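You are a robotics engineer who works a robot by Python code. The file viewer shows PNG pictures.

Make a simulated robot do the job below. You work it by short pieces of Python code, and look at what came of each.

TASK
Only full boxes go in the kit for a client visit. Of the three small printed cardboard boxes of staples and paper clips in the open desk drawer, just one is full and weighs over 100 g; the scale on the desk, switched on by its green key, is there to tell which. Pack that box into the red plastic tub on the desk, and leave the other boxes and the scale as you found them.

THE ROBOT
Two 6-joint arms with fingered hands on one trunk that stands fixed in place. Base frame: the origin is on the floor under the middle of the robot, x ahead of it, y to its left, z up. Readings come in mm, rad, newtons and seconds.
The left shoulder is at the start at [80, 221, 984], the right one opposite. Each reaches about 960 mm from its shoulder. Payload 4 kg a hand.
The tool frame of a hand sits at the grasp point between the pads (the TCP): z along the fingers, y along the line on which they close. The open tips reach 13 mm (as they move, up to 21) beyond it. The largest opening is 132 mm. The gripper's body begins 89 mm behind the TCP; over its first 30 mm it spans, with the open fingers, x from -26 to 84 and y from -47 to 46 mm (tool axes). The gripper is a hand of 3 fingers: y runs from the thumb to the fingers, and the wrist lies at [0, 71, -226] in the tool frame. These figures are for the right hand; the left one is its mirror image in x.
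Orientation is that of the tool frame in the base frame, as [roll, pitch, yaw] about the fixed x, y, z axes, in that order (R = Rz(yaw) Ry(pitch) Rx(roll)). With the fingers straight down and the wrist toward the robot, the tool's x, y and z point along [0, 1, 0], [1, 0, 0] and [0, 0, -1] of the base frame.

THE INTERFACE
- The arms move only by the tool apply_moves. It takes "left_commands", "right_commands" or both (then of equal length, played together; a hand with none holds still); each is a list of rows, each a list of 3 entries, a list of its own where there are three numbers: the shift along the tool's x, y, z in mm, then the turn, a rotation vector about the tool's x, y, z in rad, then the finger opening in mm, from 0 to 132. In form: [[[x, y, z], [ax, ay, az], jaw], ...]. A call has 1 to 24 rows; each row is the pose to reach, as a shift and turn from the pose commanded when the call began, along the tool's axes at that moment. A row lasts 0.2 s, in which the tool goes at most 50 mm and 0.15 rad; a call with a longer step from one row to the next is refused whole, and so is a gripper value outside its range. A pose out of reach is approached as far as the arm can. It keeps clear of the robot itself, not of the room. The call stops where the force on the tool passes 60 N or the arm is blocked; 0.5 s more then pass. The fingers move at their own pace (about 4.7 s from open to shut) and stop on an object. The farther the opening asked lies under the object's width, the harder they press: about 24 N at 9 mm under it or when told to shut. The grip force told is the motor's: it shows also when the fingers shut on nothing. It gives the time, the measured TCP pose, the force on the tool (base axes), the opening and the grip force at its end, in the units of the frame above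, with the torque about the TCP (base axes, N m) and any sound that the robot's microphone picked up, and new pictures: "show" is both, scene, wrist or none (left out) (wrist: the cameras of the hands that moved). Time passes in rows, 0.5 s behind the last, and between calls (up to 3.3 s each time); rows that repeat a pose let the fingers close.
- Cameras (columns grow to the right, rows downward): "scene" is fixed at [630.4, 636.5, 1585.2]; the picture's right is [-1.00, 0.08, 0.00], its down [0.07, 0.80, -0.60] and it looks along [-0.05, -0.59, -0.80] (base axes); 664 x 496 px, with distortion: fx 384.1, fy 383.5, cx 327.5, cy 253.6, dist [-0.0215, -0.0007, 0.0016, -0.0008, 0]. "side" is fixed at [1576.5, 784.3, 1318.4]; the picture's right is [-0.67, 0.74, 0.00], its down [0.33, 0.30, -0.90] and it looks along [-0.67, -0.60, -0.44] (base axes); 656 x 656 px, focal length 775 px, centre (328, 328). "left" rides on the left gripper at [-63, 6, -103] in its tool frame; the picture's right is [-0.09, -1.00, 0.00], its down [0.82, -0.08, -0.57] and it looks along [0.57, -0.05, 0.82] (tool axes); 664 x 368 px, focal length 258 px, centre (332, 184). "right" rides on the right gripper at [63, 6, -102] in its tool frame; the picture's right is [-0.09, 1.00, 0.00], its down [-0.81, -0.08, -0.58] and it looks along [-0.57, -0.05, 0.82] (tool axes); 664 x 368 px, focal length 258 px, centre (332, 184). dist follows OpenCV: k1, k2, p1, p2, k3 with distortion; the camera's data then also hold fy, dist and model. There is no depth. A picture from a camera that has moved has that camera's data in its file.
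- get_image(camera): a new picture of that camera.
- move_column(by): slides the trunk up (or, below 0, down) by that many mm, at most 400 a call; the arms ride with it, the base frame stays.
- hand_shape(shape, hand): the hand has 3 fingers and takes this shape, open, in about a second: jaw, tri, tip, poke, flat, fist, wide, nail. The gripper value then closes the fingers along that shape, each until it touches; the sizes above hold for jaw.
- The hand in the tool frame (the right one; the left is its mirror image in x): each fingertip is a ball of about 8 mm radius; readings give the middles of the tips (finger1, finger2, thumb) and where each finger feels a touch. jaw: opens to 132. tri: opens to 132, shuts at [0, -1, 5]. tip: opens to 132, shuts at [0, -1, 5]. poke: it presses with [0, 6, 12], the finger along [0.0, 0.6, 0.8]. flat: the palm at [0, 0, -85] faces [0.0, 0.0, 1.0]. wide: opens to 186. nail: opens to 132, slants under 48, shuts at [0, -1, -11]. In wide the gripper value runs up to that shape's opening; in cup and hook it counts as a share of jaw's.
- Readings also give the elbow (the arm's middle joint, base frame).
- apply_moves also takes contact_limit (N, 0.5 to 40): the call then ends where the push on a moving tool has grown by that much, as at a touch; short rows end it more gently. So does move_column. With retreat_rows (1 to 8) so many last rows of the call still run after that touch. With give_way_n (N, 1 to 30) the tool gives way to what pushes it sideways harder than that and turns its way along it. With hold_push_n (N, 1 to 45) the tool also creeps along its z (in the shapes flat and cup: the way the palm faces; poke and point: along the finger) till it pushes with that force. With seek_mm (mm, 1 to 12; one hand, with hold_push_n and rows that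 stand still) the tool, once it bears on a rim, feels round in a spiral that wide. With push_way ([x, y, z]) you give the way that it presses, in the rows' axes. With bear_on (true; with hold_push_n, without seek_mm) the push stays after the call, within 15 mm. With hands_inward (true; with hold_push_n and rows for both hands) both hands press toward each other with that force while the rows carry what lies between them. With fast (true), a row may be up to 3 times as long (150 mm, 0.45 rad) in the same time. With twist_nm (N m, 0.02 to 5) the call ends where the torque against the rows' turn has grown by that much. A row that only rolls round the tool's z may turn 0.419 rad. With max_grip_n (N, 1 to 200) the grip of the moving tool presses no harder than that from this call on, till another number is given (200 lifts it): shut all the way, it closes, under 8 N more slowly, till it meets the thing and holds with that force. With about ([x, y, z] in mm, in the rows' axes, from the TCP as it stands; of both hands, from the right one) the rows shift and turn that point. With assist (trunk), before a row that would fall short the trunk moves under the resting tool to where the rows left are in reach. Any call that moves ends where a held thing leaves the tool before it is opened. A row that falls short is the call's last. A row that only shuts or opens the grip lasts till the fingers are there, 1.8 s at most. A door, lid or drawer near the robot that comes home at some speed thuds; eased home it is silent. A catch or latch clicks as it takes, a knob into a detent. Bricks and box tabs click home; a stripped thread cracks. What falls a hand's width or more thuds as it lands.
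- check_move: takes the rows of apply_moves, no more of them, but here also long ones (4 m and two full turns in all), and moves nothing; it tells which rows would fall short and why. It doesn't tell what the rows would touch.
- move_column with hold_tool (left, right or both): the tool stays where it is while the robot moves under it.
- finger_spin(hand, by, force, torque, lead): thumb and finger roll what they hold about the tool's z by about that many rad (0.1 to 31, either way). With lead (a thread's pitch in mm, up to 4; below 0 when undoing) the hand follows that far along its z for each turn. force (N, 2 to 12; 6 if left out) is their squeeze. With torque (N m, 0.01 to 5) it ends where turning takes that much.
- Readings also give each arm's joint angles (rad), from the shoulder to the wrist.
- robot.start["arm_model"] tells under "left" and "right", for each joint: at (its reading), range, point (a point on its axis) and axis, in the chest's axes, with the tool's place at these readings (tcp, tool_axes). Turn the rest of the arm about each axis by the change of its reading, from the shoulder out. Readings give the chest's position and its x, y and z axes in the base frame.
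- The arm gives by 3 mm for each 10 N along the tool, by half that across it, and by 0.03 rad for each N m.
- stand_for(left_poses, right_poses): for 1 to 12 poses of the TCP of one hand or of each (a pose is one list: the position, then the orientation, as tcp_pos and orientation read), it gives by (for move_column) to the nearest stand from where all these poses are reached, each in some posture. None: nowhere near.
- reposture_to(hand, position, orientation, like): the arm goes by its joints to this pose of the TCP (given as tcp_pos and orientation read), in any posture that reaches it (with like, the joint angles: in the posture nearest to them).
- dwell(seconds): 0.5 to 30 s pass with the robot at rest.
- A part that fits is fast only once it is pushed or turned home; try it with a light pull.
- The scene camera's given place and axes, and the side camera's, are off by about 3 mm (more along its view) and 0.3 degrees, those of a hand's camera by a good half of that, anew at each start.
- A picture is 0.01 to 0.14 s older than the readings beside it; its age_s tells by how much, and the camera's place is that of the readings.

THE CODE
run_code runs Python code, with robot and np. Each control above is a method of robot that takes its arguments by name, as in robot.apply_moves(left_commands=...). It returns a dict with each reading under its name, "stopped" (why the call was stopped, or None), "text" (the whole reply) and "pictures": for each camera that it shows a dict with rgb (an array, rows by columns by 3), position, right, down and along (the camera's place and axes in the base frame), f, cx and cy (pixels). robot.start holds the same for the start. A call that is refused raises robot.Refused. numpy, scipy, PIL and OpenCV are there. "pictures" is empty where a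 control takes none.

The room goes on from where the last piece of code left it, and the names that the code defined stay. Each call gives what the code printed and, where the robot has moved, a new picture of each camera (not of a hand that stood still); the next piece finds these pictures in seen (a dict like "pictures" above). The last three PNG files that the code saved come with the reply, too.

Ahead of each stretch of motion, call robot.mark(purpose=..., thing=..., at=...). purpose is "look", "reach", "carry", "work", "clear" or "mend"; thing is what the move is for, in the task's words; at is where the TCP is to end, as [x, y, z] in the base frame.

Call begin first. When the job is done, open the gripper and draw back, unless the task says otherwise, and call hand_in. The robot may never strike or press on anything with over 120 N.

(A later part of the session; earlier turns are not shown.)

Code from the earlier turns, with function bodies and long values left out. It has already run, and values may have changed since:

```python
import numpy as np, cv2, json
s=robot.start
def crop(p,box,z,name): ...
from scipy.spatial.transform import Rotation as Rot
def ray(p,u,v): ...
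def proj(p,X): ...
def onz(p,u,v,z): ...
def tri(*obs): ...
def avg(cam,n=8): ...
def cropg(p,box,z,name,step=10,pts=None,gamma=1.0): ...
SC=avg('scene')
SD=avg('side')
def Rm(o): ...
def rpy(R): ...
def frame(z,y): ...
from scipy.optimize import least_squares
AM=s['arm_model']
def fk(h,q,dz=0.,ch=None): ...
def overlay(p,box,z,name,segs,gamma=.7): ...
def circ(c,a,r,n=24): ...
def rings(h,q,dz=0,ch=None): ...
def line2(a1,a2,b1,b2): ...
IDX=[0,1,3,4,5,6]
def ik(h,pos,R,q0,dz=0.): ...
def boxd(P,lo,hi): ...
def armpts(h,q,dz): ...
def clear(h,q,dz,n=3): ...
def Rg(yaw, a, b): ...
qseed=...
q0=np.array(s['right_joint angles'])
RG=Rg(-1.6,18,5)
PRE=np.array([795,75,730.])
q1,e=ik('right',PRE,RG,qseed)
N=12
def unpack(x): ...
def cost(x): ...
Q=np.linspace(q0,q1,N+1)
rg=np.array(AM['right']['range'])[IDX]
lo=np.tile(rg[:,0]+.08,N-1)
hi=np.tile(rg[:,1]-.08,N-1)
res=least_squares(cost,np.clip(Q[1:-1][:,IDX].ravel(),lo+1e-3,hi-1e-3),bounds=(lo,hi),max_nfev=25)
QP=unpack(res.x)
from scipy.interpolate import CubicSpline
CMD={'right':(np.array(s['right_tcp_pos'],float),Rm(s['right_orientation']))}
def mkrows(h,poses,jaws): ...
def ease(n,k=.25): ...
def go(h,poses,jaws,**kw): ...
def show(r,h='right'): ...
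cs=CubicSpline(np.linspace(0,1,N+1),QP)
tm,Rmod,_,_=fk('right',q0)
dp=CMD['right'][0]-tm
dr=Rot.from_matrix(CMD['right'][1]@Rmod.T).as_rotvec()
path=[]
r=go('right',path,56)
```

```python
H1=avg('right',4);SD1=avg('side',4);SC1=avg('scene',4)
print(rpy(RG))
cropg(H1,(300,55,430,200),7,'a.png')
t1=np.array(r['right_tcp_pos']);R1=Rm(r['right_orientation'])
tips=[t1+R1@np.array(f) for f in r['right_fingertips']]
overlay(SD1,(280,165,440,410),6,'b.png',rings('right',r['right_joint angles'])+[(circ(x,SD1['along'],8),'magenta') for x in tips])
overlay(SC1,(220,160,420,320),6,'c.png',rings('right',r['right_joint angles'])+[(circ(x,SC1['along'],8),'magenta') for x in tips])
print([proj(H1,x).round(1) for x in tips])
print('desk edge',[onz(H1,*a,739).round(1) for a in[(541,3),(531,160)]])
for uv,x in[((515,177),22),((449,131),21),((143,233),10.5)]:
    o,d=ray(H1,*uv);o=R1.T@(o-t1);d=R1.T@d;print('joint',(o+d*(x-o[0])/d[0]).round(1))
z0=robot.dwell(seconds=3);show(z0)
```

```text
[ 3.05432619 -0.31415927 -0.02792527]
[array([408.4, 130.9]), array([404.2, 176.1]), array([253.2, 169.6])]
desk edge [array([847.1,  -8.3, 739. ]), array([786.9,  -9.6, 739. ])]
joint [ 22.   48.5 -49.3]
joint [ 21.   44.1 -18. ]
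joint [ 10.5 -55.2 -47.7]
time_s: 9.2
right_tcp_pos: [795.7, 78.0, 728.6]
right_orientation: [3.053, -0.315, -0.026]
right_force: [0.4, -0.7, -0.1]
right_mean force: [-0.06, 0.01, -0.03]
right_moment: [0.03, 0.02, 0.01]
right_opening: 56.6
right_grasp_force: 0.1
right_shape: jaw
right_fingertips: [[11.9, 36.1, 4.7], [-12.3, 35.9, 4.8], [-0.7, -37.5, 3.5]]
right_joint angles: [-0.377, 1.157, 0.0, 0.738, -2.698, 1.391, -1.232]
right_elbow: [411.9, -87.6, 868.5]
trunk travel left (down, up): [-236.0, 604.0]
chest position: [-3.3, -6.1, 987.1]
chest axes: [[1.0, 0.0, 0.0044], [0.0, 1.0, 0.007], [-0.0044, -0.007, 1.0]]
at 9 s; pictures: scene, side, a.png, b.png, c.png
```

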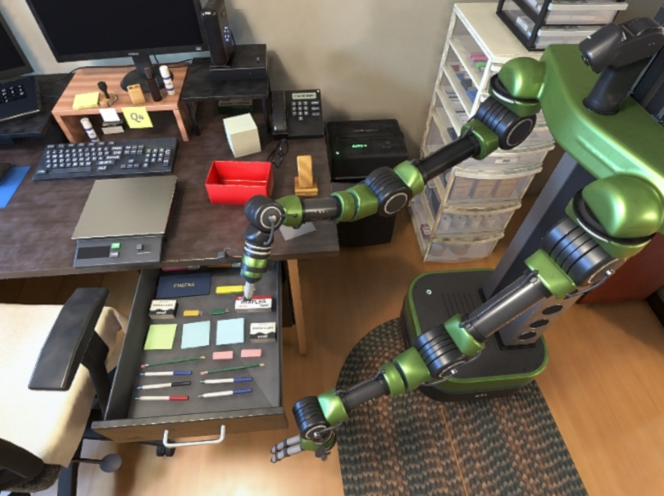

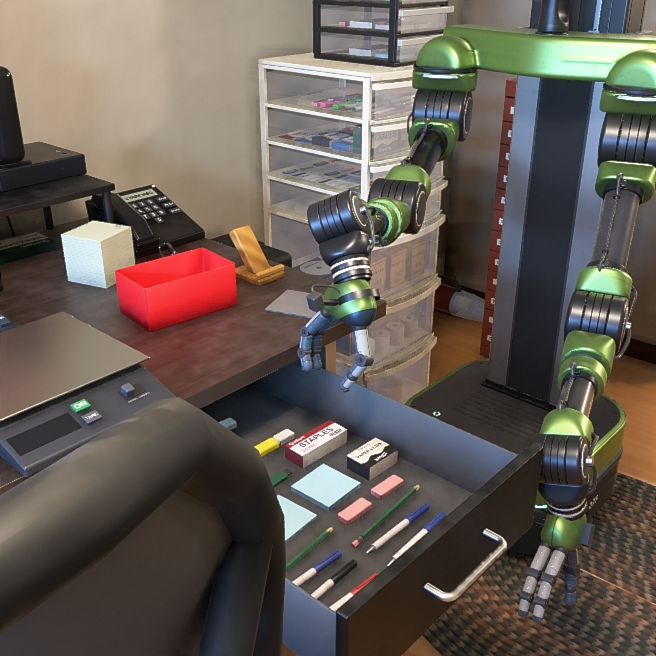

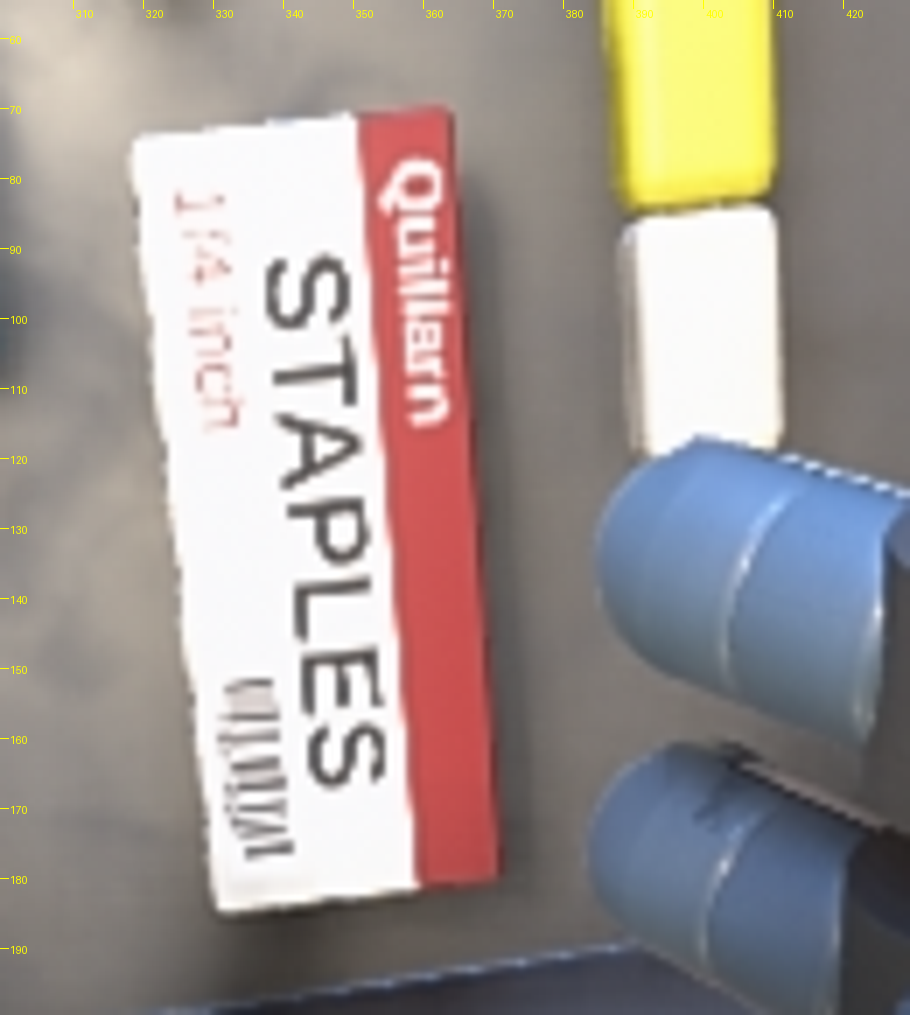

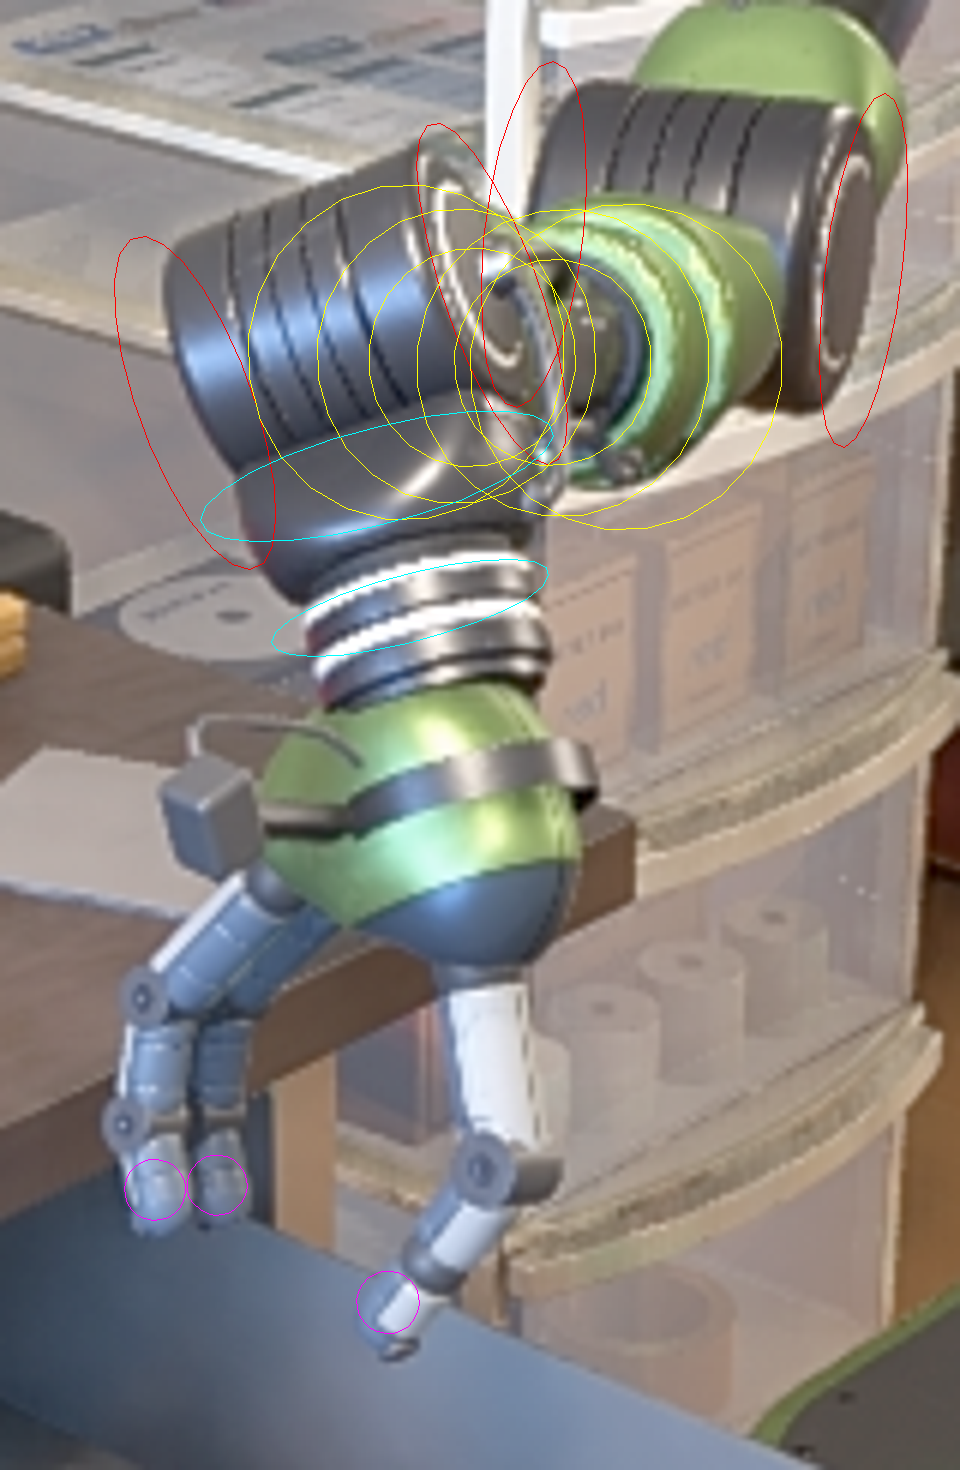

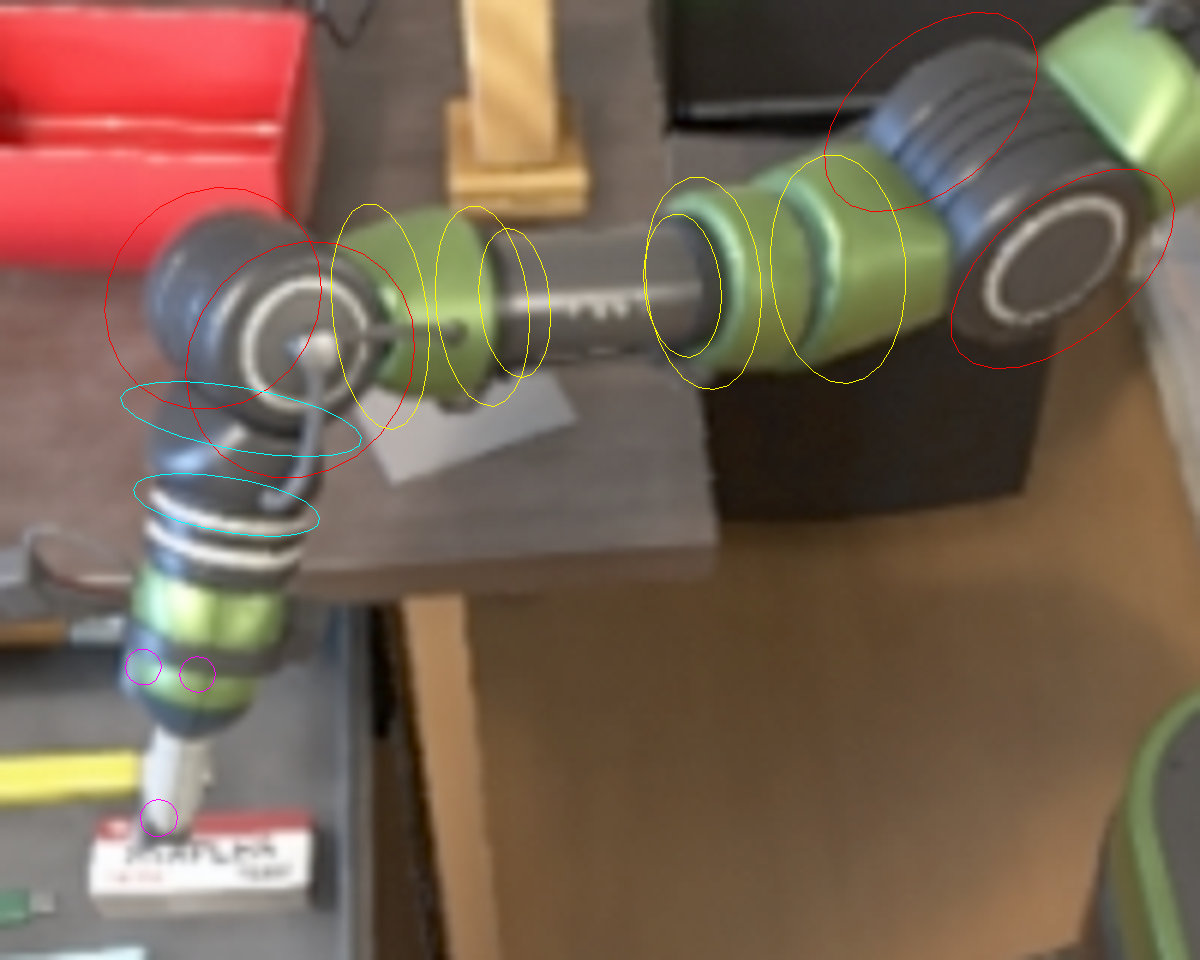

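```python
hc=[(363.5,69.7),(370.6,180),(330.5,185),(318,73.8)]
sc_=[(235.7,295.8),(271.2,294.3),(270.8,307.2),(234.2,308.5)];sd_=[(284.2,445),(328.7,419),(346.8,429),(302.3,455.5)]
for z in(594,597,600,603):
    C=np.array([onz(H1,*a,z) for a in hc]);e=(C[0]-C[1]+C[3]-C[2])
    print(z,C.mean(0).round(1),[round(float(np.linalg.norm(C[i]-C[(i+1)%4])),1) for i in range(4)],np.degrees(np.arctan2(e[1],e[0])).round(1))
for a,b,c in zip(hc,sc_,sd_):print(tri((H1,*a),(SC,*b)),tri((H1,*a),(SD,*c)))
print('highlighter',onz(H1,389,119,585).round(1),onz(H1,388,87,585).round(1))
print('wall top',[onz(H1,*a,669).round(1) for a in[(200,268),(430,233)]],[onz(H1,*a,669).round(1) for a in[(290,204),(390,190)]])
print('wall foot',[onz(H1,*a,574).round(1) for a in[(290,204),(390,190)]])
```

```text
594 [796.9  55.8 594. ] [104.7, 41.4, 105.6, 41.4] -2.2
597 [797.2  56.  597. ] [103.4, 40.9, 104.4, 40.9] -2.2
600 [797.5  56.3 600. ] [102.2, 40.4, 103.1, 40.4] -2.2
603 [797.8  56.6 603. ] [100.9, 39.9, 101.9, 39.9] -2.2
(array([851. ,  33.6, 593.2]), [2.7, 2.7]) (array([848.8,  32.4, 593. ]), [0.6, 0.6])
(array([746.4,  39.1, 597.8]), [2.0, 2.0]) (array([744.8,  36.5, 595. ]), [1.0, 1.0])
(array([747.2,  80. , 593.8]), [2.7, 2.7]) (array([745.6,  77.9, 593.6]), [0.9, 0.9])
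(array([853.6,  74.9, 590.2]), [2.6, 2.6]) (array([850.7,  74.3, 593.5]), [0.1, 0.1])
highlighter [800.8  10.9 585. ] [830.8   9.5 585. ]
wall top [array([718.1, 187.6, 669. ]), array([717.1,   8. , 669. ])] [array([758.5, 110. , 669. ]), array([757.4,  36.4, 669. ])]
wall foot [array([724.1, 126.3, 574. ]), array([722.3,  13. , 574. ])]
at 9 s; pictures: none, as the robot has not moved
```

```python
from scipy.spatial.transform import Slerp
def sync(r,h='right'): CMD[h]=(np.array(r[h+'_tcp_pos'],float),Rm(r[h+'_orientation']))
def bez(P,u):
    P=np.array(P,float)
    while len(P)>1:P=P[:-1]*(1-u)+P[1:]*u
    return P[0]
def curve(h,pts,R,n,k=.25):
    p0,R0=CMD[h];sl=Slerp([0,1],Rot.from_matrix([R0,R]))
    us=np.linspace(0,1,200);B=np.array([bez([p0]+list(pts),u) for u in us]);L=np.r_[0,np.cumsum(np.linalg.norm(np.diff(B,axis=0),axis=1))]
    return [(bez([p0]+list(pts),np.interp(e*L[-1],L,us)),sl(min(e,1)).as_matrix()) for e in ease(n,k)]
sync(z0);RG=Rg(-2,18,5)
robot.mark(purpose='reach',thing='box of staples',at=[798,56.5,589])
r=go('right',curve('right',[[797,72,670],[797,56.5,650],[797,56.5,616]],RG,7),54)
```

```text
time_s: 11.2
right_tcp_pos: [797.0, 54.7, 617.6]
right_orientation: [3.052, -0.315, -0.035]
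right_force: [-1.2, -0.6, 0.3]
right_moment: [0.02, -0.01, -0.03]
right_opening: 53.8
right_grasp_force: 0.0
right_shape: jaw
right_fingertips: [[11.0, 34.9, 5.0], [-12.0, 35.2, 5.3], [-0.7, -35.2, 4.5]]
right_joint angles: [-0.347, 1.045, 0.0, 0.639, -2.662, 1.21, -1.349]
right_elbow: [400.3, -103.9, 829.3]
right joints allow a turn about the tool's z of: [0.524, -0.349]
trunk travel left (down, up): [-236.0, 604.0]
chest position: [-3.4, -6.1, 987.1]
chest axes: [[1.0, 0.0, 0.0044], [0.0, 1.0, 0.007], [-0.0044, -0.007, 1.0]]
at 11 s; pictures: scene, right, side
```

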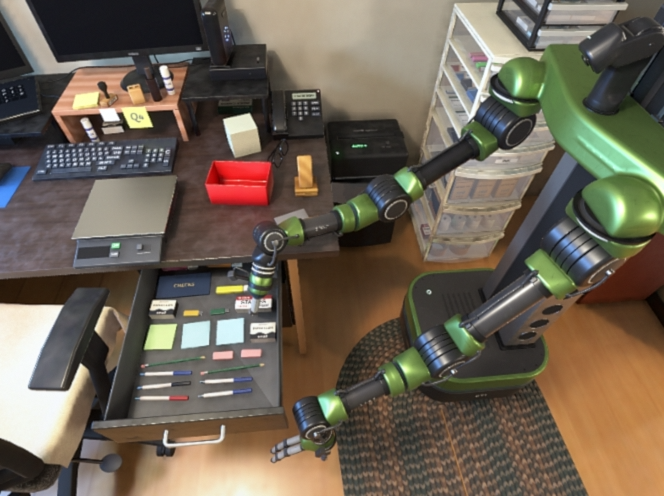

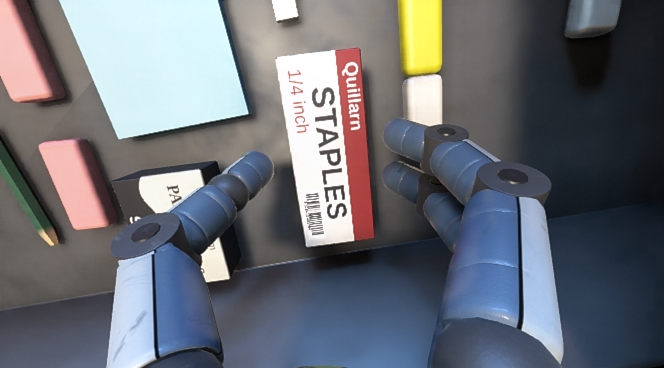

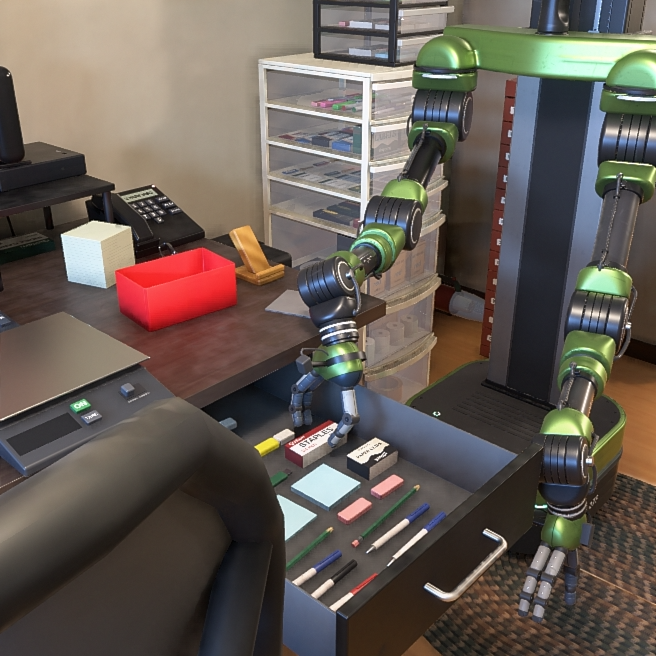

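```python
H2=seen['right']
hc2=[(360,47.5),(373.5,238.5),(306,247),(276,56)]
for a,b in zip(hc,hc2):print(tri((H1,*a),(H2,*b)))
for z in(594,597):
    C=np.array([onz(H2,*a,z) for a in hc2]);e=(C[0]-C[1]+C[3]-C[2])
    print(z,C.mean(0).round(1),[round(float(np.linalg.norm(C[i]-C[(i+1)%4])),1) for i in range(4)],np.degrees(np.arctan2(e[1],e[0])).round(1))
print('pad corner',tri((H1,299,106),(H2,250,114)),tri((H1,222,120),(H2,118,138)))
print('highlighter',onz(H2,404,115,584).round(1))
qn=np.array(r['right_joint angles']);t,R,P,_=fk('right',qn);print(t.round(1),P[3].round(1),clear('right',qn,0,4))
q,e=ik('right',t+[1,2,-28],R,qn);print(e,clear('right',q,0,5))
cropg(H2,(230,30,470,290),4,'a.png',pts=hc2)
```

```text
(array([848.1,  33.3, 596.4]), [0.2, 0.2])
(array([743.9,  37.2, 594.6]), [0.0, 0.0])
(array([744.6,  78.5, 592.5]), [0.0, 0.0])
(array([851.3,  74.2, 589.6]), [0.2, 0.2])
594 [797.   55.4 594. ] [105.0, 41.2, 105.3, 41.1] -2.5
597 [797.6  55.5 597. ] [102.8, 40.3, 103.0, 40.2] -2.5
pad corner (array([826.1,  97.7, 572.8]), [0.2, 0.2]) (array([824.2, 176.4, 573.1]), [0.6, 0.6])
highlighter [812.4  10.1 584. ]
[800.1  60.1 608.8] [ 404.1 -103.1  828.2] [(22, 'body', 'desk'), (24, 'fing', 'desk'), (25, 'body', 'wall'), (25, 'flange', 'desk')]
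3.5791965085946727e-13 [(9, 'flange', 'desk'), (11, 'wrist', 'desk'), (17, 'body', 'wall'), (17, 'fore', 'desk'), (27, 'body', 'desk')]
at 11 s; pictures: a.png
```

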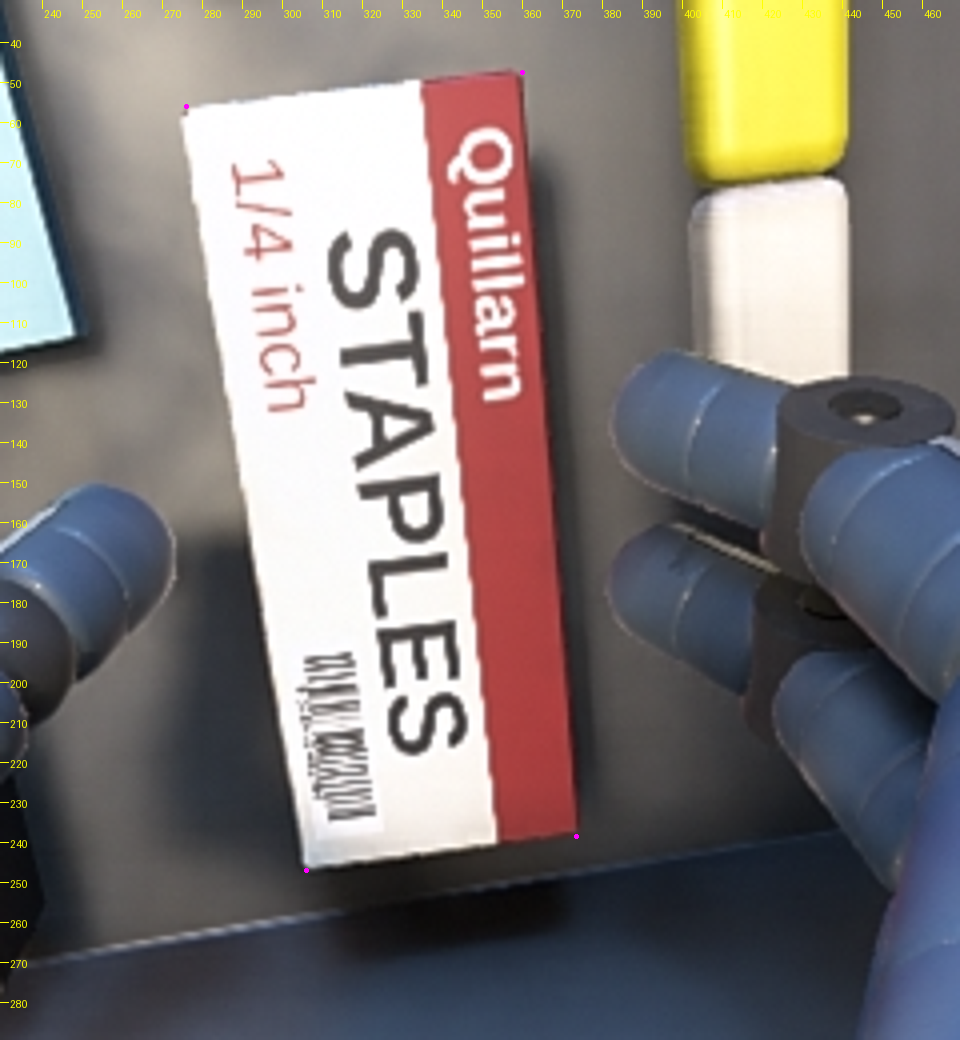

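```python
sync(r);G=np.array([796,56.5,588.])
robot.mark(purpose='reach',thing='box of staples',at=G.tolist())
r=go('right',curve('right',[G],RG,4),51,contact_limit=5)
print('stopped',r['stopped'])
if not r['stopped']:
    r=go('right',[(G,RG)],28,max_grip_n=12)
```

```text
time_s: 13.3
right_tcp_pos: [794.6, 56.6, 591.3]
right_orientation: [3.055, -0.314, -0.037]
right_force: [-0.9, 0.0, 3.3]
right_moment: [0.13, -0.02, 0.07]
right_opening: 50.5
right_grasp_force: 0.0
right_shape: jaw
right_fingertips: [[12.3, 34.2, 4.5], [-12.1, 32.2, 5.7], [0.7, -33.8, 4.3]]
right_touch: [-, -, [-4.3, -36.4, 13.6]]
right_joint angles: [-0.347, 1.044, 0.0, 0.565, -2.644, 1.143, -1.389]
right_elbow: [400.3, -103.9, 829.3]
right joints allow a turn about the tool's z of: [0.524, -0.175]
trunk travel left (down, up): [-237.0, 603.0]
chest position: [-3.8, -6.2, 987.1]
chest axes: [[1.0, 0.0, 0.0049], [0.0, 1.0, 0.0071], [-0.0049, -0.0071, 1.0]]
stopped in row 4 (right hand): the force on the tool changed by as much as was asked; the commanded pose now lies on the row's line, as far along as the tool got
stopped stopped in row 4 (right hand): the force on the tool changed by as much as was asked; the commanded pose now lies on the row's line, as far along as the tool got
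at 13 s; pictures: scene, right, side
```

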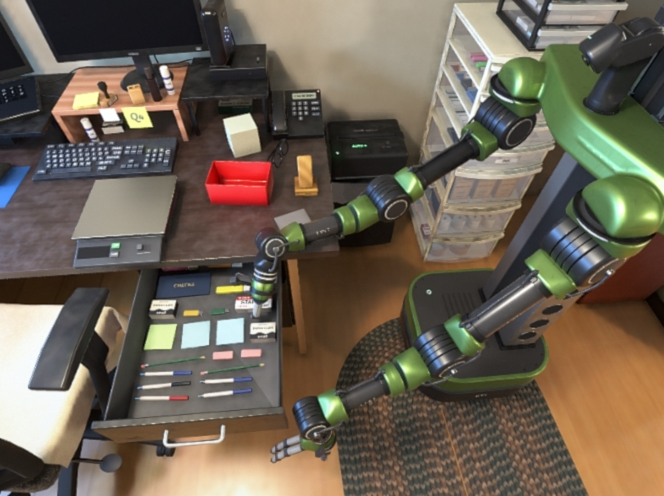

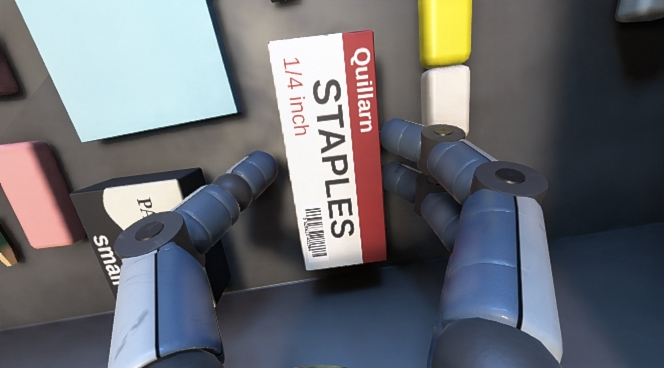

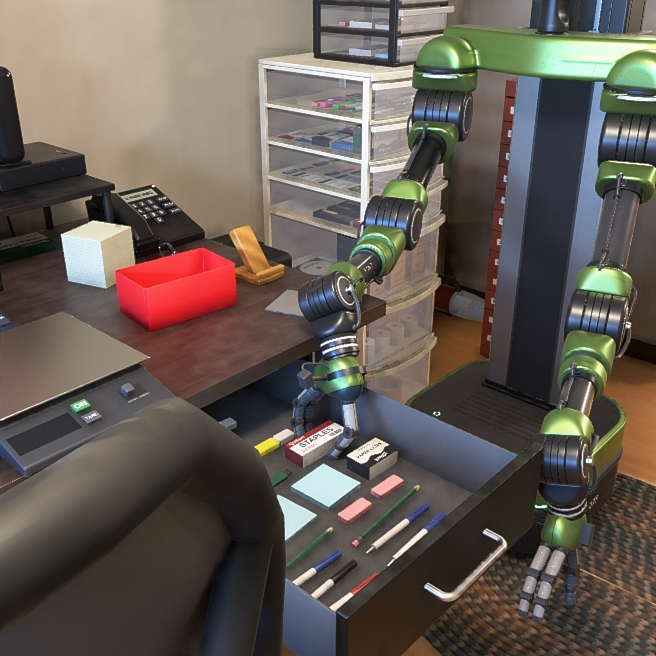

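```python
G=CMD['right'][0]+[0,0,2.]
robot.mark(purpose='reach',thing='box of staples',at=G.tolist())
r=go('right',[(G,RG),(G,RG)],28,max_grip_n=12)
```

```text
time_s: 14.5
right_tcp_pos: [794.5, 56.4, 591.5]
right_orientation: [3.052, -0.315, -0.034]
right_force: [0.3, 0.1, -0.1]
right_moment: [0.03, 0.0, -0.04]
right_opening: 40.8
right_grasp_force: 12.2
right_shape: jaw
right_fingertips: [[11.8, 27.7, 5.0], [-11.8, 28.3, 5.1], [-0.2, -26.2, 2.4]]
right_touch: [[11.4, 21.6, 4.9], [-10.3, 22.1, 4.6], [0.5, -20.0, 3.0]]
right_joint angles: [-0.349, 1.042, 0.0, 0.572, -2.649, 1.148, -1.384]
right_elbow: [402.0, -104.8, 828.9]
right joints allow a turn about the tool's z of: [0.524, -0.175]
trunk travel left (down, up): [-237.0, 603.0]
chest position: [-4.3, -6.4, 987.8]
chest axes: [[1.0, 0.0, 0.0042], [0.0, 1.0, 0.007], [-0.0042, -0.007, 1.0]]
at 14 s; pictures: scene, right, side
```

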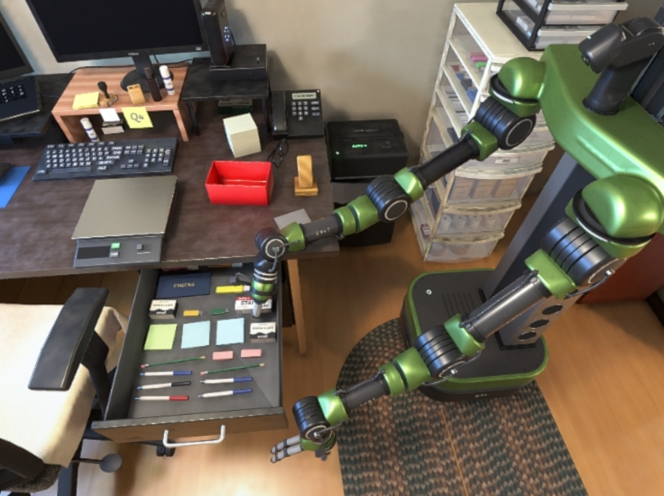

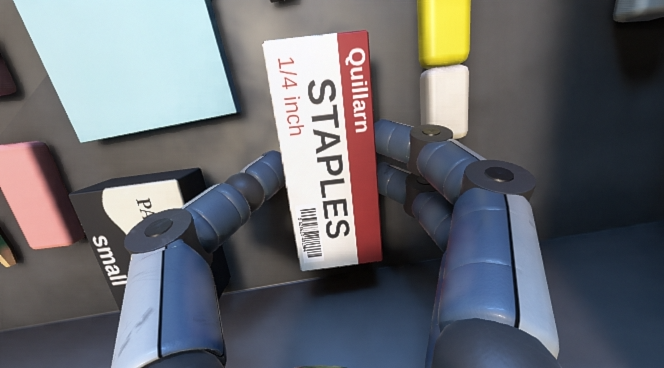

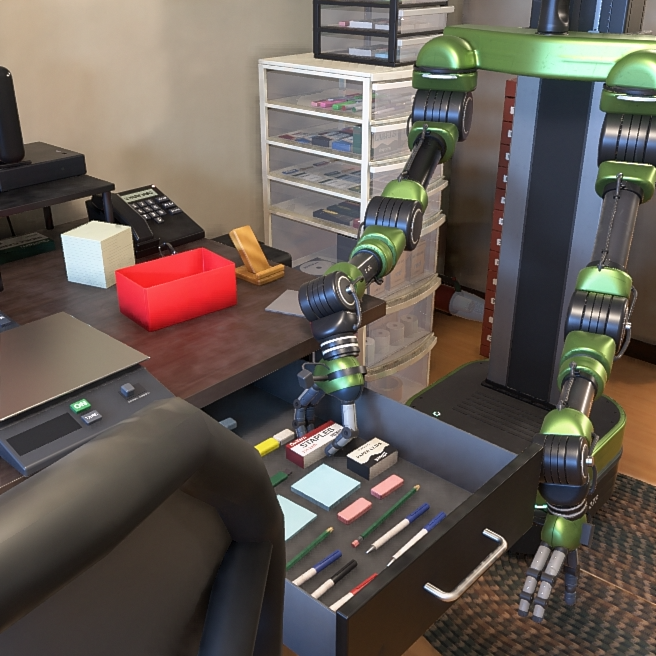

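```python
sync(r);G=CMD['right'][0].copy();RGm=CMD['right'][1].copy();H3=seen['right']
robot.mark(purpose='carry',thing='box of staples',at=(G+[0,3,40]).tolist())
r=go('right',curve('right',[G+[0,3,40]],RG,4),28)
w=robot.dwell(seconds=4);show(w)
print('grams',-(w['right_mean force'][2]-z0['right_mean force'][2])/9.81*1000)
```

```text
time_s: 15.7
right_tcp_pos: [792.6, 58.0, 631.3]
right_orientation: [3.055, -0.309, -0.036]
right_force: [-0.3, 0.4, -1.0]
right_moment: [0.0, 0.02, 0.0]
right_opening: 40.8
right_grasp_force: 12.3
right_shape: jaw
right_fingertips: [[11.8, 27.7, 5.0], [-11.8, 28.3, 5.1], [-0.2, -26.2, 2.4]]
right_touch: [[12.0, 22.2, 3.7], [-12.4, 22.0, 4.0], [0.4, -20.0, 2.4]]
right_joint angles: [-0.353, 1.044, 0.0, 0.682, -2.669, 1.25, -1.321]
right_elbow: [401.7, -102.4, 827.6]
right joints allow a turn about the tool's z of: [0.524, -0.349]
trunk travel left (down, up): [-237.0, 603.0]
chest position: [-4.3, -6.4, 987.8]
chest axes: [[1.0, 0.0, 0.0043], [0.0, 1.0, 0.007], [-0.0043, -0.007, 1.0]]
time_s: 19.7
right_tcp_pos: [792.6, 57.9, 631.2]
right_orientation: [3.055, -0.309, -0.036]
right_force: [-0.4, -0.5, -2.8]
right_mean force: [-0.05, -0.05, -1.58]
right_moment: [0.01, 0.02, 0.01]
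right_opening: 40.8
right_grasp_force: 12.3
right_shape: jaw
right_fingertips: [[11.8, 27.7, 5.0], [-11.8, 28.3, 5.1], [-0.2, -26.2, 2.4]]
right_touch: [[11.6, 21.6, 3.9], [-11.2, 21.6, 4.2], [0.1, -19.4, 2.8]]
right_joint angles: [-0.353, 1.045, 0.0, 0.681, -2.669, 1.25, -1.321]
right_elbow: [402.2, -98.3, 828.8]
trunk travel left (down, up): [-237.0, 603.0]
chest position: [-4.3, -6.4, 987.8]
chest axes: [[1.0, 0.0, 0.0042], [0.0, 1.0, 0.007], [-0.0042, -0.007, 1.0]]
grams 158.00203873598366
at 20 s; pictures: scene, right, side
```

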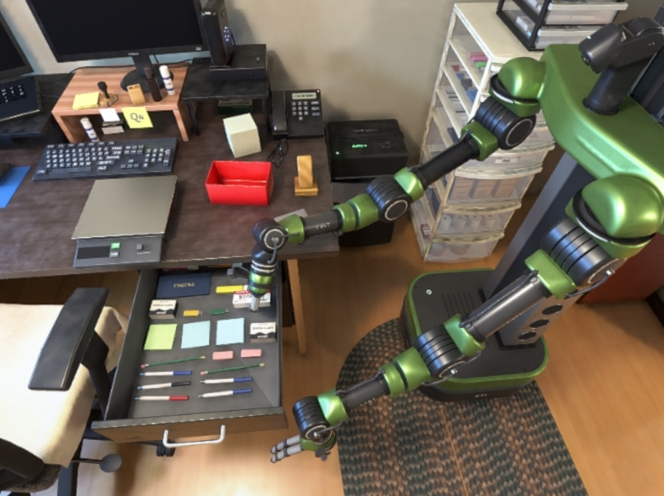

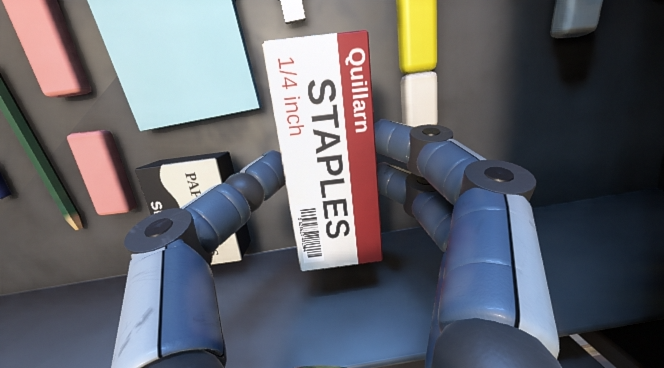

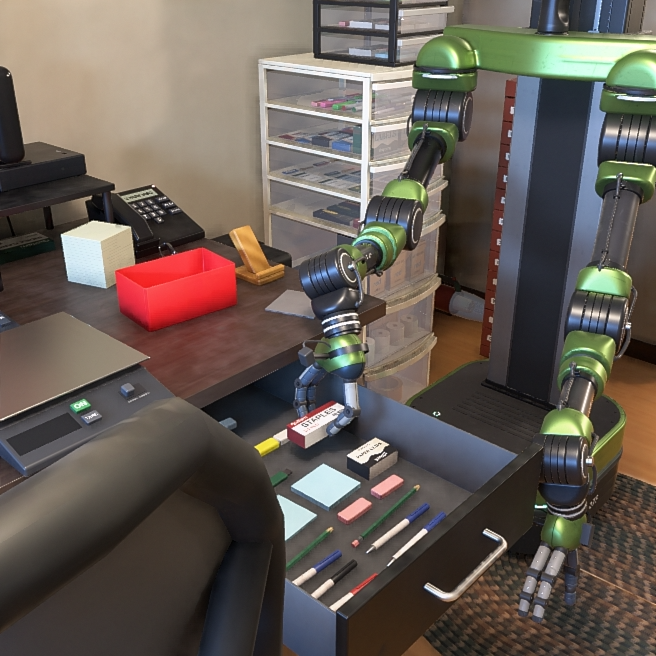

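```python
H4=seen['right'];t4=np.array(w['right_tcp_pos']);R4=Rm(w['right_orientation'])
J=[]
for uv,x in[((497,174),22),((431,132),21),((158,229),10.5)]:
    o,d=ray(H4,*uv);o=R4.T@(o-t4);d=R4.T@d;J.append(o+d*(x-o[0])/d[0]);print('joint',J[-1].round(1))
hc3=[(368.5,30.5),(382.5,261),(301,270.5),(262.5,41)]
C=np.array([onz(H3,*a,595) for a in hc3]);print(C.round(1),[round(float(np.linalg.norm(C[i]-C[(i+1)%4])),1) for i in range(4)])
BX=np.vstack([np.c_[C[:,:2],[z]*4] for z in(598,574)]);BT=(BX-G)@RGm;print(BT.round(1))
def seg(a,b,r1,r2,n=6):return [np.r_[np.array(a)*(1-u)+np.array(b)*u,r1*(1-u)+r2*u] for u in np.linspace(0,1,n)]
def fingers(op):
    k=(op-41)/15.6;S=[]
    pip=J[0][1:]*(1-k)+k*np.array([48.5,-49.3]);dip=J[1][1:]*(1-k)+k*np.array([44.1,-18]);ip=J[2][1:]*(1-k)+k*np.array([-55.2,-47.7])
    for x in(-12,12):
        S+=seg([x,op/2+8,5],[x,*dip],8,8.5)+seg([x,*dip],[x,*pip],8.5,9.5)+seg([x,*pip],[x,18,-88],9.5,10)
    S+=seg([0,-op/2-9,4],[0,*ip],9.5,10.5,10)+seg([0,*ip],[0,-34,-90],10.5,11)
    return np.array(S)
BE=np.array([BT[i]*(1-u)+BT[j]*u for i,j in[(0,1),(3,2),(4,5),(7,6)] for u in np.linspace(0,1,5)])
TUB=dict(c=np.array([817.,-257]),yaw=-6,hl=87,hw=51.5,top=818,floor=742)
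def tubd(P):
    Q=(P[:,:2]-TUB['c'])@Rot.from_euler('z',TUB['yaw'],degrees=True).as_matrix()[:2,:2]
    d=np.minimum(TUB['hl']-abs(Q[:,0]),TUB['hw']-abs(Q[:,1]));up=P[:,2]-TUB['top']
    return np.where(up>0,np.hypot(np.maximum(d,0),up),d)
def ev(p,R,op=47):
    F=fingers(op);B=p+BE@R.T
    return (tubd(p+F[:,:3]@R.T)-F[:,3]),tubd(B),B[:,2].min()-TUB['floor'],B[:,2].mean()-12-TUB['floor']
from scipy.optimize import minimize
def best(yaw,a,m=2.5,op=47):
    def un(x):return np.array([TUB['c'][0],x[0],x[1]]),Rg(TUB['yaw']+yaw,a,x[2])
    def con(x):
        f,b,lo,cm=ev(*un(x),op);return np.r_[f-m,b-m,lo]
    o=minimize(lambda x:ev(*un(x),op)[3]+.005*(x[2]-5)**2,[TUB['c'][1]-2,830,3],constraints=dict(type='ineq',fun=con),bounds=[(None,None),(None,None),(-15,15)],method='SLSQP')
    return un(o.x),o.x
for yaw in(0,-15,-25,-32,-38):
    for a in(18,5,-8,-20):
        (p,R),x=best(yaw,a);f,b,lo,cm=ev(p,R);q,e=ik('right',p,R,qseed);_,_,P,_=fk('right',q)
        print(yaw,a,x.round(1),'f %.1f b %.1f low %.0f com %.0f'%(f.min(),b.min(),lo,cm),'ik',round(e,1),np.linalg.norm(P[5]-P[1]).round(),q[4:].round(2),clear('right',q,0,1))
cropg(SD,(105,235,245,340),8,'a.png');cropg(SC,(195,150,285,215),12,'b.png')
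```

```text
joint [ 22.   44.8 -44.3]
joint [ 21.   37.1 -12.9]
joint [ 10.5 -56.6 -44.1]
[[848.4  33.2 595. ]
 [743.1  37.6 595. ]
 [745.4  79.5 595. ]
 [850.5  75.1 595. ]] [105.4, 42.0, 105.2, 41.9]
[[ 54.   20.3  12.6]
 [-46.2  22.4 -20. ]
 [-45.4 -19.4 -23.5]
 [ 54.6 -21.5   9.1]
 [ 46.5  18.2  35.3]
 [-53.7  20.4   2.8]
 [-52.8 -21.5  -0.7]
 [ 47.2 -23.5  31.8]]
0 18 [-257.3  808.6   -1.6] f 2.5 b 27.4 low 47 com 49 ik 0.0 669.0 [-2.38  1.79 -1.43] [(31, 'fore', 'stand')]
0 5 [-260.2  808.2    2.9] f 2.5 b 27.0 low 36 com 48 ik 0.0 718.0 [-2.48  1.74 -1.48] [(84, 'fing', 'desk')]
0 -8 [-2.578e+02  8.077e+02 -6.000e-01] f 2.5 b 28.4 low 24 com 48 ik 31.4 721.0 [-2.42  1.73 -1.44] [(85, 'fing', 'desk')]
0 -20 [-239.8  691.9  -15. ] f -18.5 b 3.4 low -103 com -67 ik 59.0 721.0 [-2.2   1.63 -1.43] [(-16, 'fing', 'desk')]
-15 18 [-260.6  807.4    2.7] f 2.5 b 13.5 low 47 com 48 ik 0.0 654.0 [-2.58  1.7  -1.2 ] [(26, 'fore', 'stand')]
-15 5 [-258.3  807.4    1. ] f 2.5 b 16.2 low 35 com 48 ik 0.0 702.0 [-2.5   1.7  -1.18] [(54, 'fore', 'stand')]
-15 -8 [-2.563e+02  8.084e+02  6.000e-01] f 2.5 b 16.5 low 25 com 48 ik 19.3 721.0 [-2.44  1.61 -1.23] [(86, 'fing', 'desk')]
-15 -20 [-256.   810.5    2.4] f 2.5 b 19.9 low 20 com 51 ik 50.1 721.0 [-2.42  1.66 -1.14] [(84, 'fing', 'desk')]
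-25 18 [-258.5  803.6   -1.2] f 2.5 b 8.5 low 42 com 44 ik 0.0 642.0 [-2.62  1.62 -1.06] [(22, 'fore', 'stand')]
-25 5 [-257.5  803.8    1.2] f 2.5 b 9.2 low 31 com 44 ik 0.0 692.0 [-2.56  1.65 -1.02] [(42, 'fore', 'stand')]
-25 -8 [-252.6  802.8   -4.7] f 2.5 b 5.8 low 18 com 43 ik 4.4 721.0 [-2.38  1.51 -1.1 ] [(76, 'fing', 'desk')]
-25 -20 [-255.   806.6    3.1] f 2.5 b 11.0 low 16 com 47 ik 41.1 721.0 [-2.42  1.58 -1.01] [(79, 'fing', 'desk')]
-32 18 [-259.6  798.3   -1.6] f 2.5 b 2.6 low 37 com 39 ik 0.0 637.0 [-2.69  1.57 -0.96] [(23, 'fore', 'stand')]
-32 5 [-257.8  798.1    1. ] f 2.5 b 4.3 low 25 com 38 ik 0.0 685.0 [-2.62  1.61 -0.91] [(35, 'fore', 'stand')]
-32 -8 [-256.2  799.8    3.6] f 2.5 b 4.7 low 18 com 40 ik 8.8 721.0 [-2.53  1.48 -0.98] [(75, 'fing', 'desk')]
-32 -20 [-250.5  801.1   -1.4] f 2.5 b 2.5 low 10 com 41 ik 26.9 721.0 [-2.36  1.5  -0.92] [(71, 'fing', 'desk')]
-38 18 [-255.6  812.1    5. ] f 4.7 b 2.5 low 53 com 53 ik 3.2 651.0 [-2.86  1.59 -0.85] [(28, 'fore', 'stand')]
-38 5 [-257.1  824.9    9.4] f 12.4 b 2.5 low 52 com 65 ik 0.0 704.0 [-2.79  1.59 -0.81] [(70, 'fore', 'stand')]
-38 -8 [-243.7  806.9  -15. ] f 3.1 b 2.5 low 20 com 47 ik 0.0 682.0 [-2.32  1.51 -0.74] [(29, 'fore', 'stand')]
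-38 -20 [-262.4  712.6   12.2] f -9.8 b -1.1 low -79 com -47 ik 43.8 721.0 [-2.55  1.43 -0.89] [(-16, 'fing', 'desk')]
at 20 s; pictures: a.png, b.png
```

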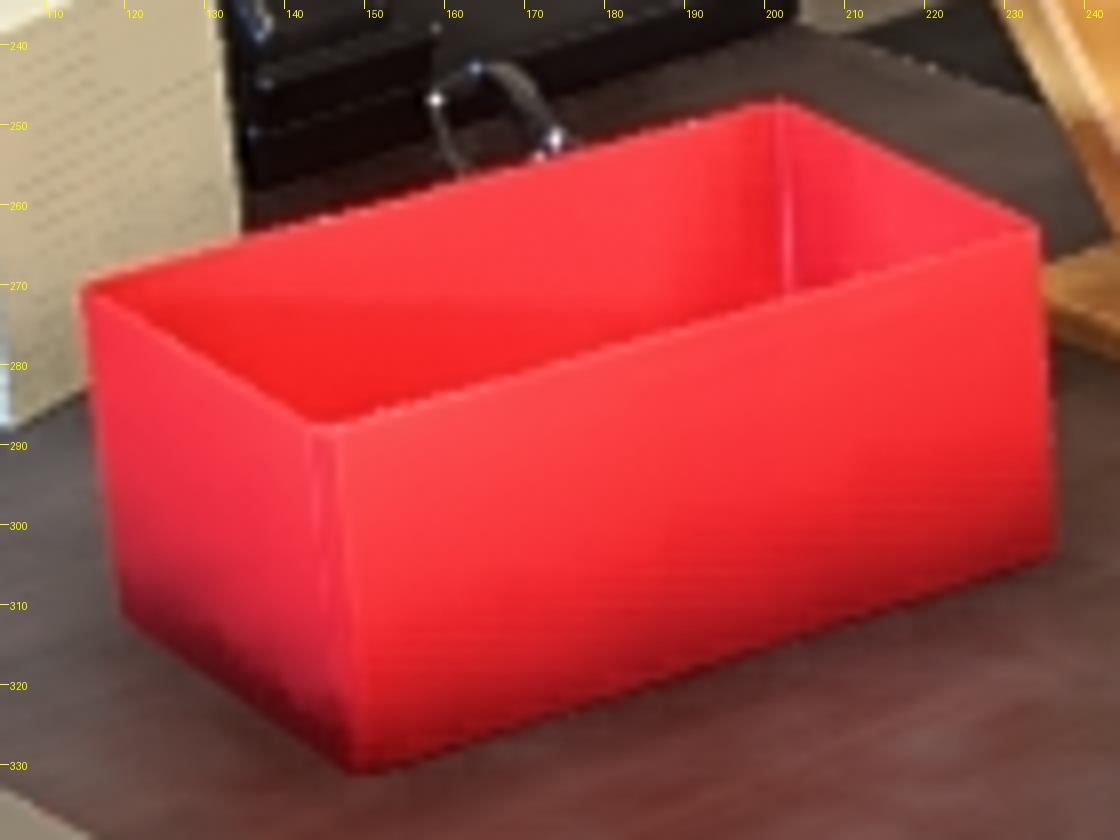

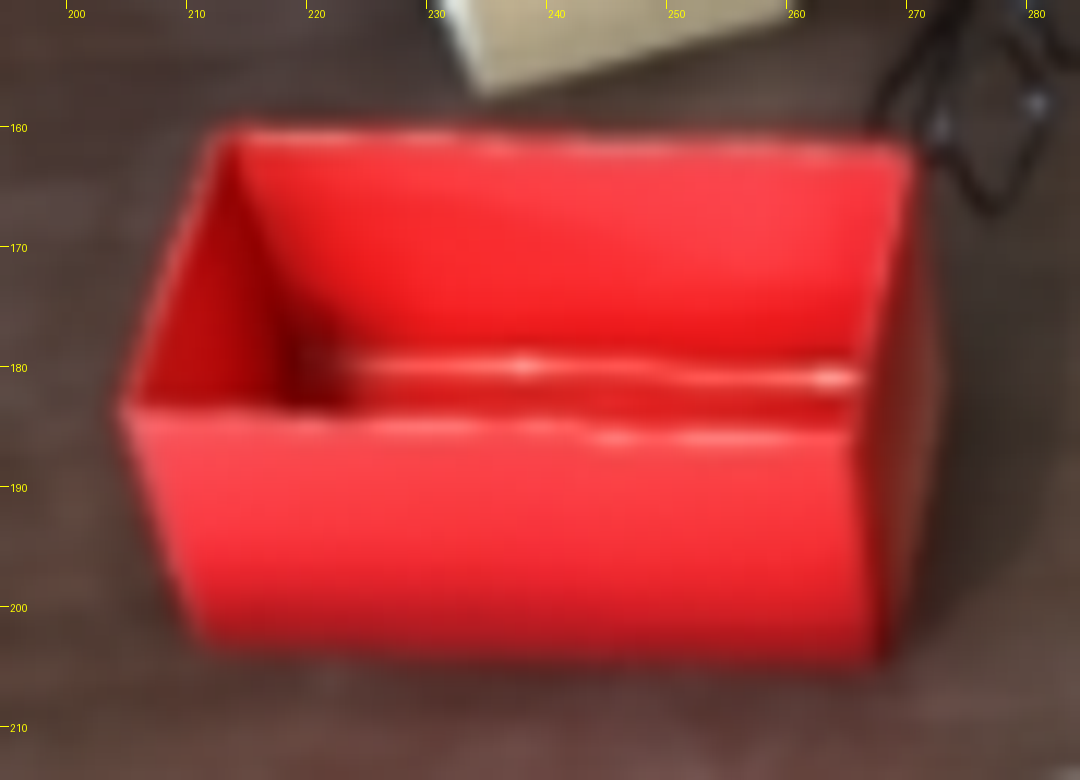

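```python
print('coaster',[onz(SC,*a,742).round() for a in[(274,218),(304,208.5),(316,229.5),(285.5,240)]])
def rep(n,p,R,seed=None):
    q,e=ik('right',np.array(p,float),R,qseed if seed is None else seed);_,_,P,_=fk('right',q)
    print(n,'ik',round(e,1),'ext',np.linalg.norm(P[5]-P[1]).round(),q.round(2),clear('right',q,0,2));return q
for dy in(8,12,16):
    for a in(-10,-14,-18):
        rep(('tub',dy,a),[820,-252,760],Rg(-96+dy,a,0))
for psi in(15,20,25,30):
    rep(('down',psi),[810,-85,757],Rg(psi,18,5))
    for a in(-10,-14):rep(('  regrip',psi,a),[810,-85,757],Rg(psi-90,a,0))
```

```text
coaster [array([ 723., -132.,  742.]), array([ 633., -163.,  742.]), array([603., -77., 742.]), array([691., -46., 742.])]
('tub', 8, -10) ik 7.9 ext 675.0 [ 0.12  1.12  0.    0.93 -2.86  1.38 -0.06] [(16, 'fore', 'stand'), (35, 'fing', 'desk')]
('tub', 8, -14) ik 0.0 ext 676.0 [ 0.13  1.12  0.    0.92 -2.84  1.37 -0.03] [(16, 'fore', 'stand'), (34, 'fing', 'desk')]
('tub', 8, -18) ik 0.0 ext 679.0 [ 0.15  1.13  0.    0.9  -2.77  1.37 -0.02] [(17, 'fore', 'stand'), (32, 'fing', 'desk')]
('tub', 12, -10) ik 0.1 ext 677.0 [ 0.12  1.13  0.    0.91 -2.86  1.38 -0.11] [(15, 'fore', 'stand'), (36, 'fing', 'desk')]
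('tub', 12, -14) ik 0.0 ext 681.0 [ 0.14  1.14  0.    0.88 -2.79  1.38 -0.11] [(16, 'fore', 'stand'), (34, 'fing', 'desk')]
('tub', 12, -18) ik 0.0 ext 685.0 [ 0.16  1.15  0.    0.85 -2.73  1.37 -0.1 ] [(17, 'fore', 'stand'), (32, 'fing', 'desk')]
('tub', 16, -10) ik 0.0 ext 681.0 [ 0.12  1.15  0.    0.88 -2.82  1.39 -0.19] [(16, 'fore', 'stand'), (36, 'fing', 'desk')]
('tub', 16, -14) ik 0.0 ext 686.0 [ 0.14  1.16  0.    0.84 -2.75  1.38 -0.18] [(17, 'fore', 'stand'), (34, 'fing', 'desk')]
('tub', 16, -18) ik 0.0 ext 691.0 [ 0.16  1.18  0.    0.79 -2.68  1.37 -0.17] [(18, 'fore', 'stand'), (32, 'fing', 'desk')]
('down', 15) ik 0.0 ext 677.0 [-0.1   1.12  0.    0.92 -2.47  1.79 -1.6 ] [(25, 'fing', 'desk'), (27, 'fore', 'stand')]
('  regrip', 15, -10) ik 7.8 ext 677.0 [-0.1   1.12  0.    0.92 -2.86  1.37 -0.07] [(28, 'fore', 'stand'), (32, 'fing', 'desk')]
('  regrip', 15, -14) ik 0.0 ext 678.0 [-0.09  1.13  0.    0.91 -2.84  1.36 -0.04] [(25, 'fore', 'stand'), (31, 'fing', 'desk')]
('down', 20) ik 0.0 ext 682.0 [-0.09  1.14  0.    0.87 -2.45  1.82 -1.68] [(25, 'fing', 'desk'), (25, 'fore', 'stand')]
('  regrip', 20, -10) ik 0.0 ext 680.0 [-0.11  1.14  0.    0.89 -2.85  1.37 -0.14] [(31, 'fore', 'stand'), (33, 'fing', 'desk')]
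('  regrip', 20, -14) ik 0.0 ext 684.0 [-0.09  1.15  0.    0.86 -2.78  1.37 -0.13] [(24, 'fore', 'stand'), (31, 'fing', 'desk')]
('down', 25) ik 0.0 ext 688.0 [-0.09  1.17  0.    0.82 -2.43  1.85 -1.77] [(25, 'fing', 'desk'), (26, 'fore', 'stand')]
('  regrip', 25, -10) ik 0.0 ext 685.0 [-0.1   1.16  0.    0.85 -2.79  1.38 -0.23] [(30, 'fore', 'stand'), (33, 'fing', 'desk')]
('  regrip', 25, -14) ik 0.0 ext 690.0 [-0.08  1.18  0.    0.8  -2.72  1.37 -0.22] [(26, 'fore', 'stand'), (31, 'fing', 'desk')]
('down', 30) ik 0.0 ext 695.0 [-0.08  1.2   0.    0.75 -2.42  1.88 -1.86] [(25, 'fing', 'desk'), (29, 'fore', 'stand')]
('  regrip', 30, -10) ik 0.0 ext 690.0 [-0.1   1.18  0.    0.8  -2.74  1.39 -0.32] [(31, 'fore', 'stand'), (33, 'fing', 'desk')]
('  regrip', 30, -14) ik 0.0 ext 697.0 [-0.08  1.21  0.    0.73 -2.67  1.37 -0.32] [(30, 'fore', 'stand'), (31, 'fing', 'desk')]
at 20 s; pictures: none, as the robot has not moved
```

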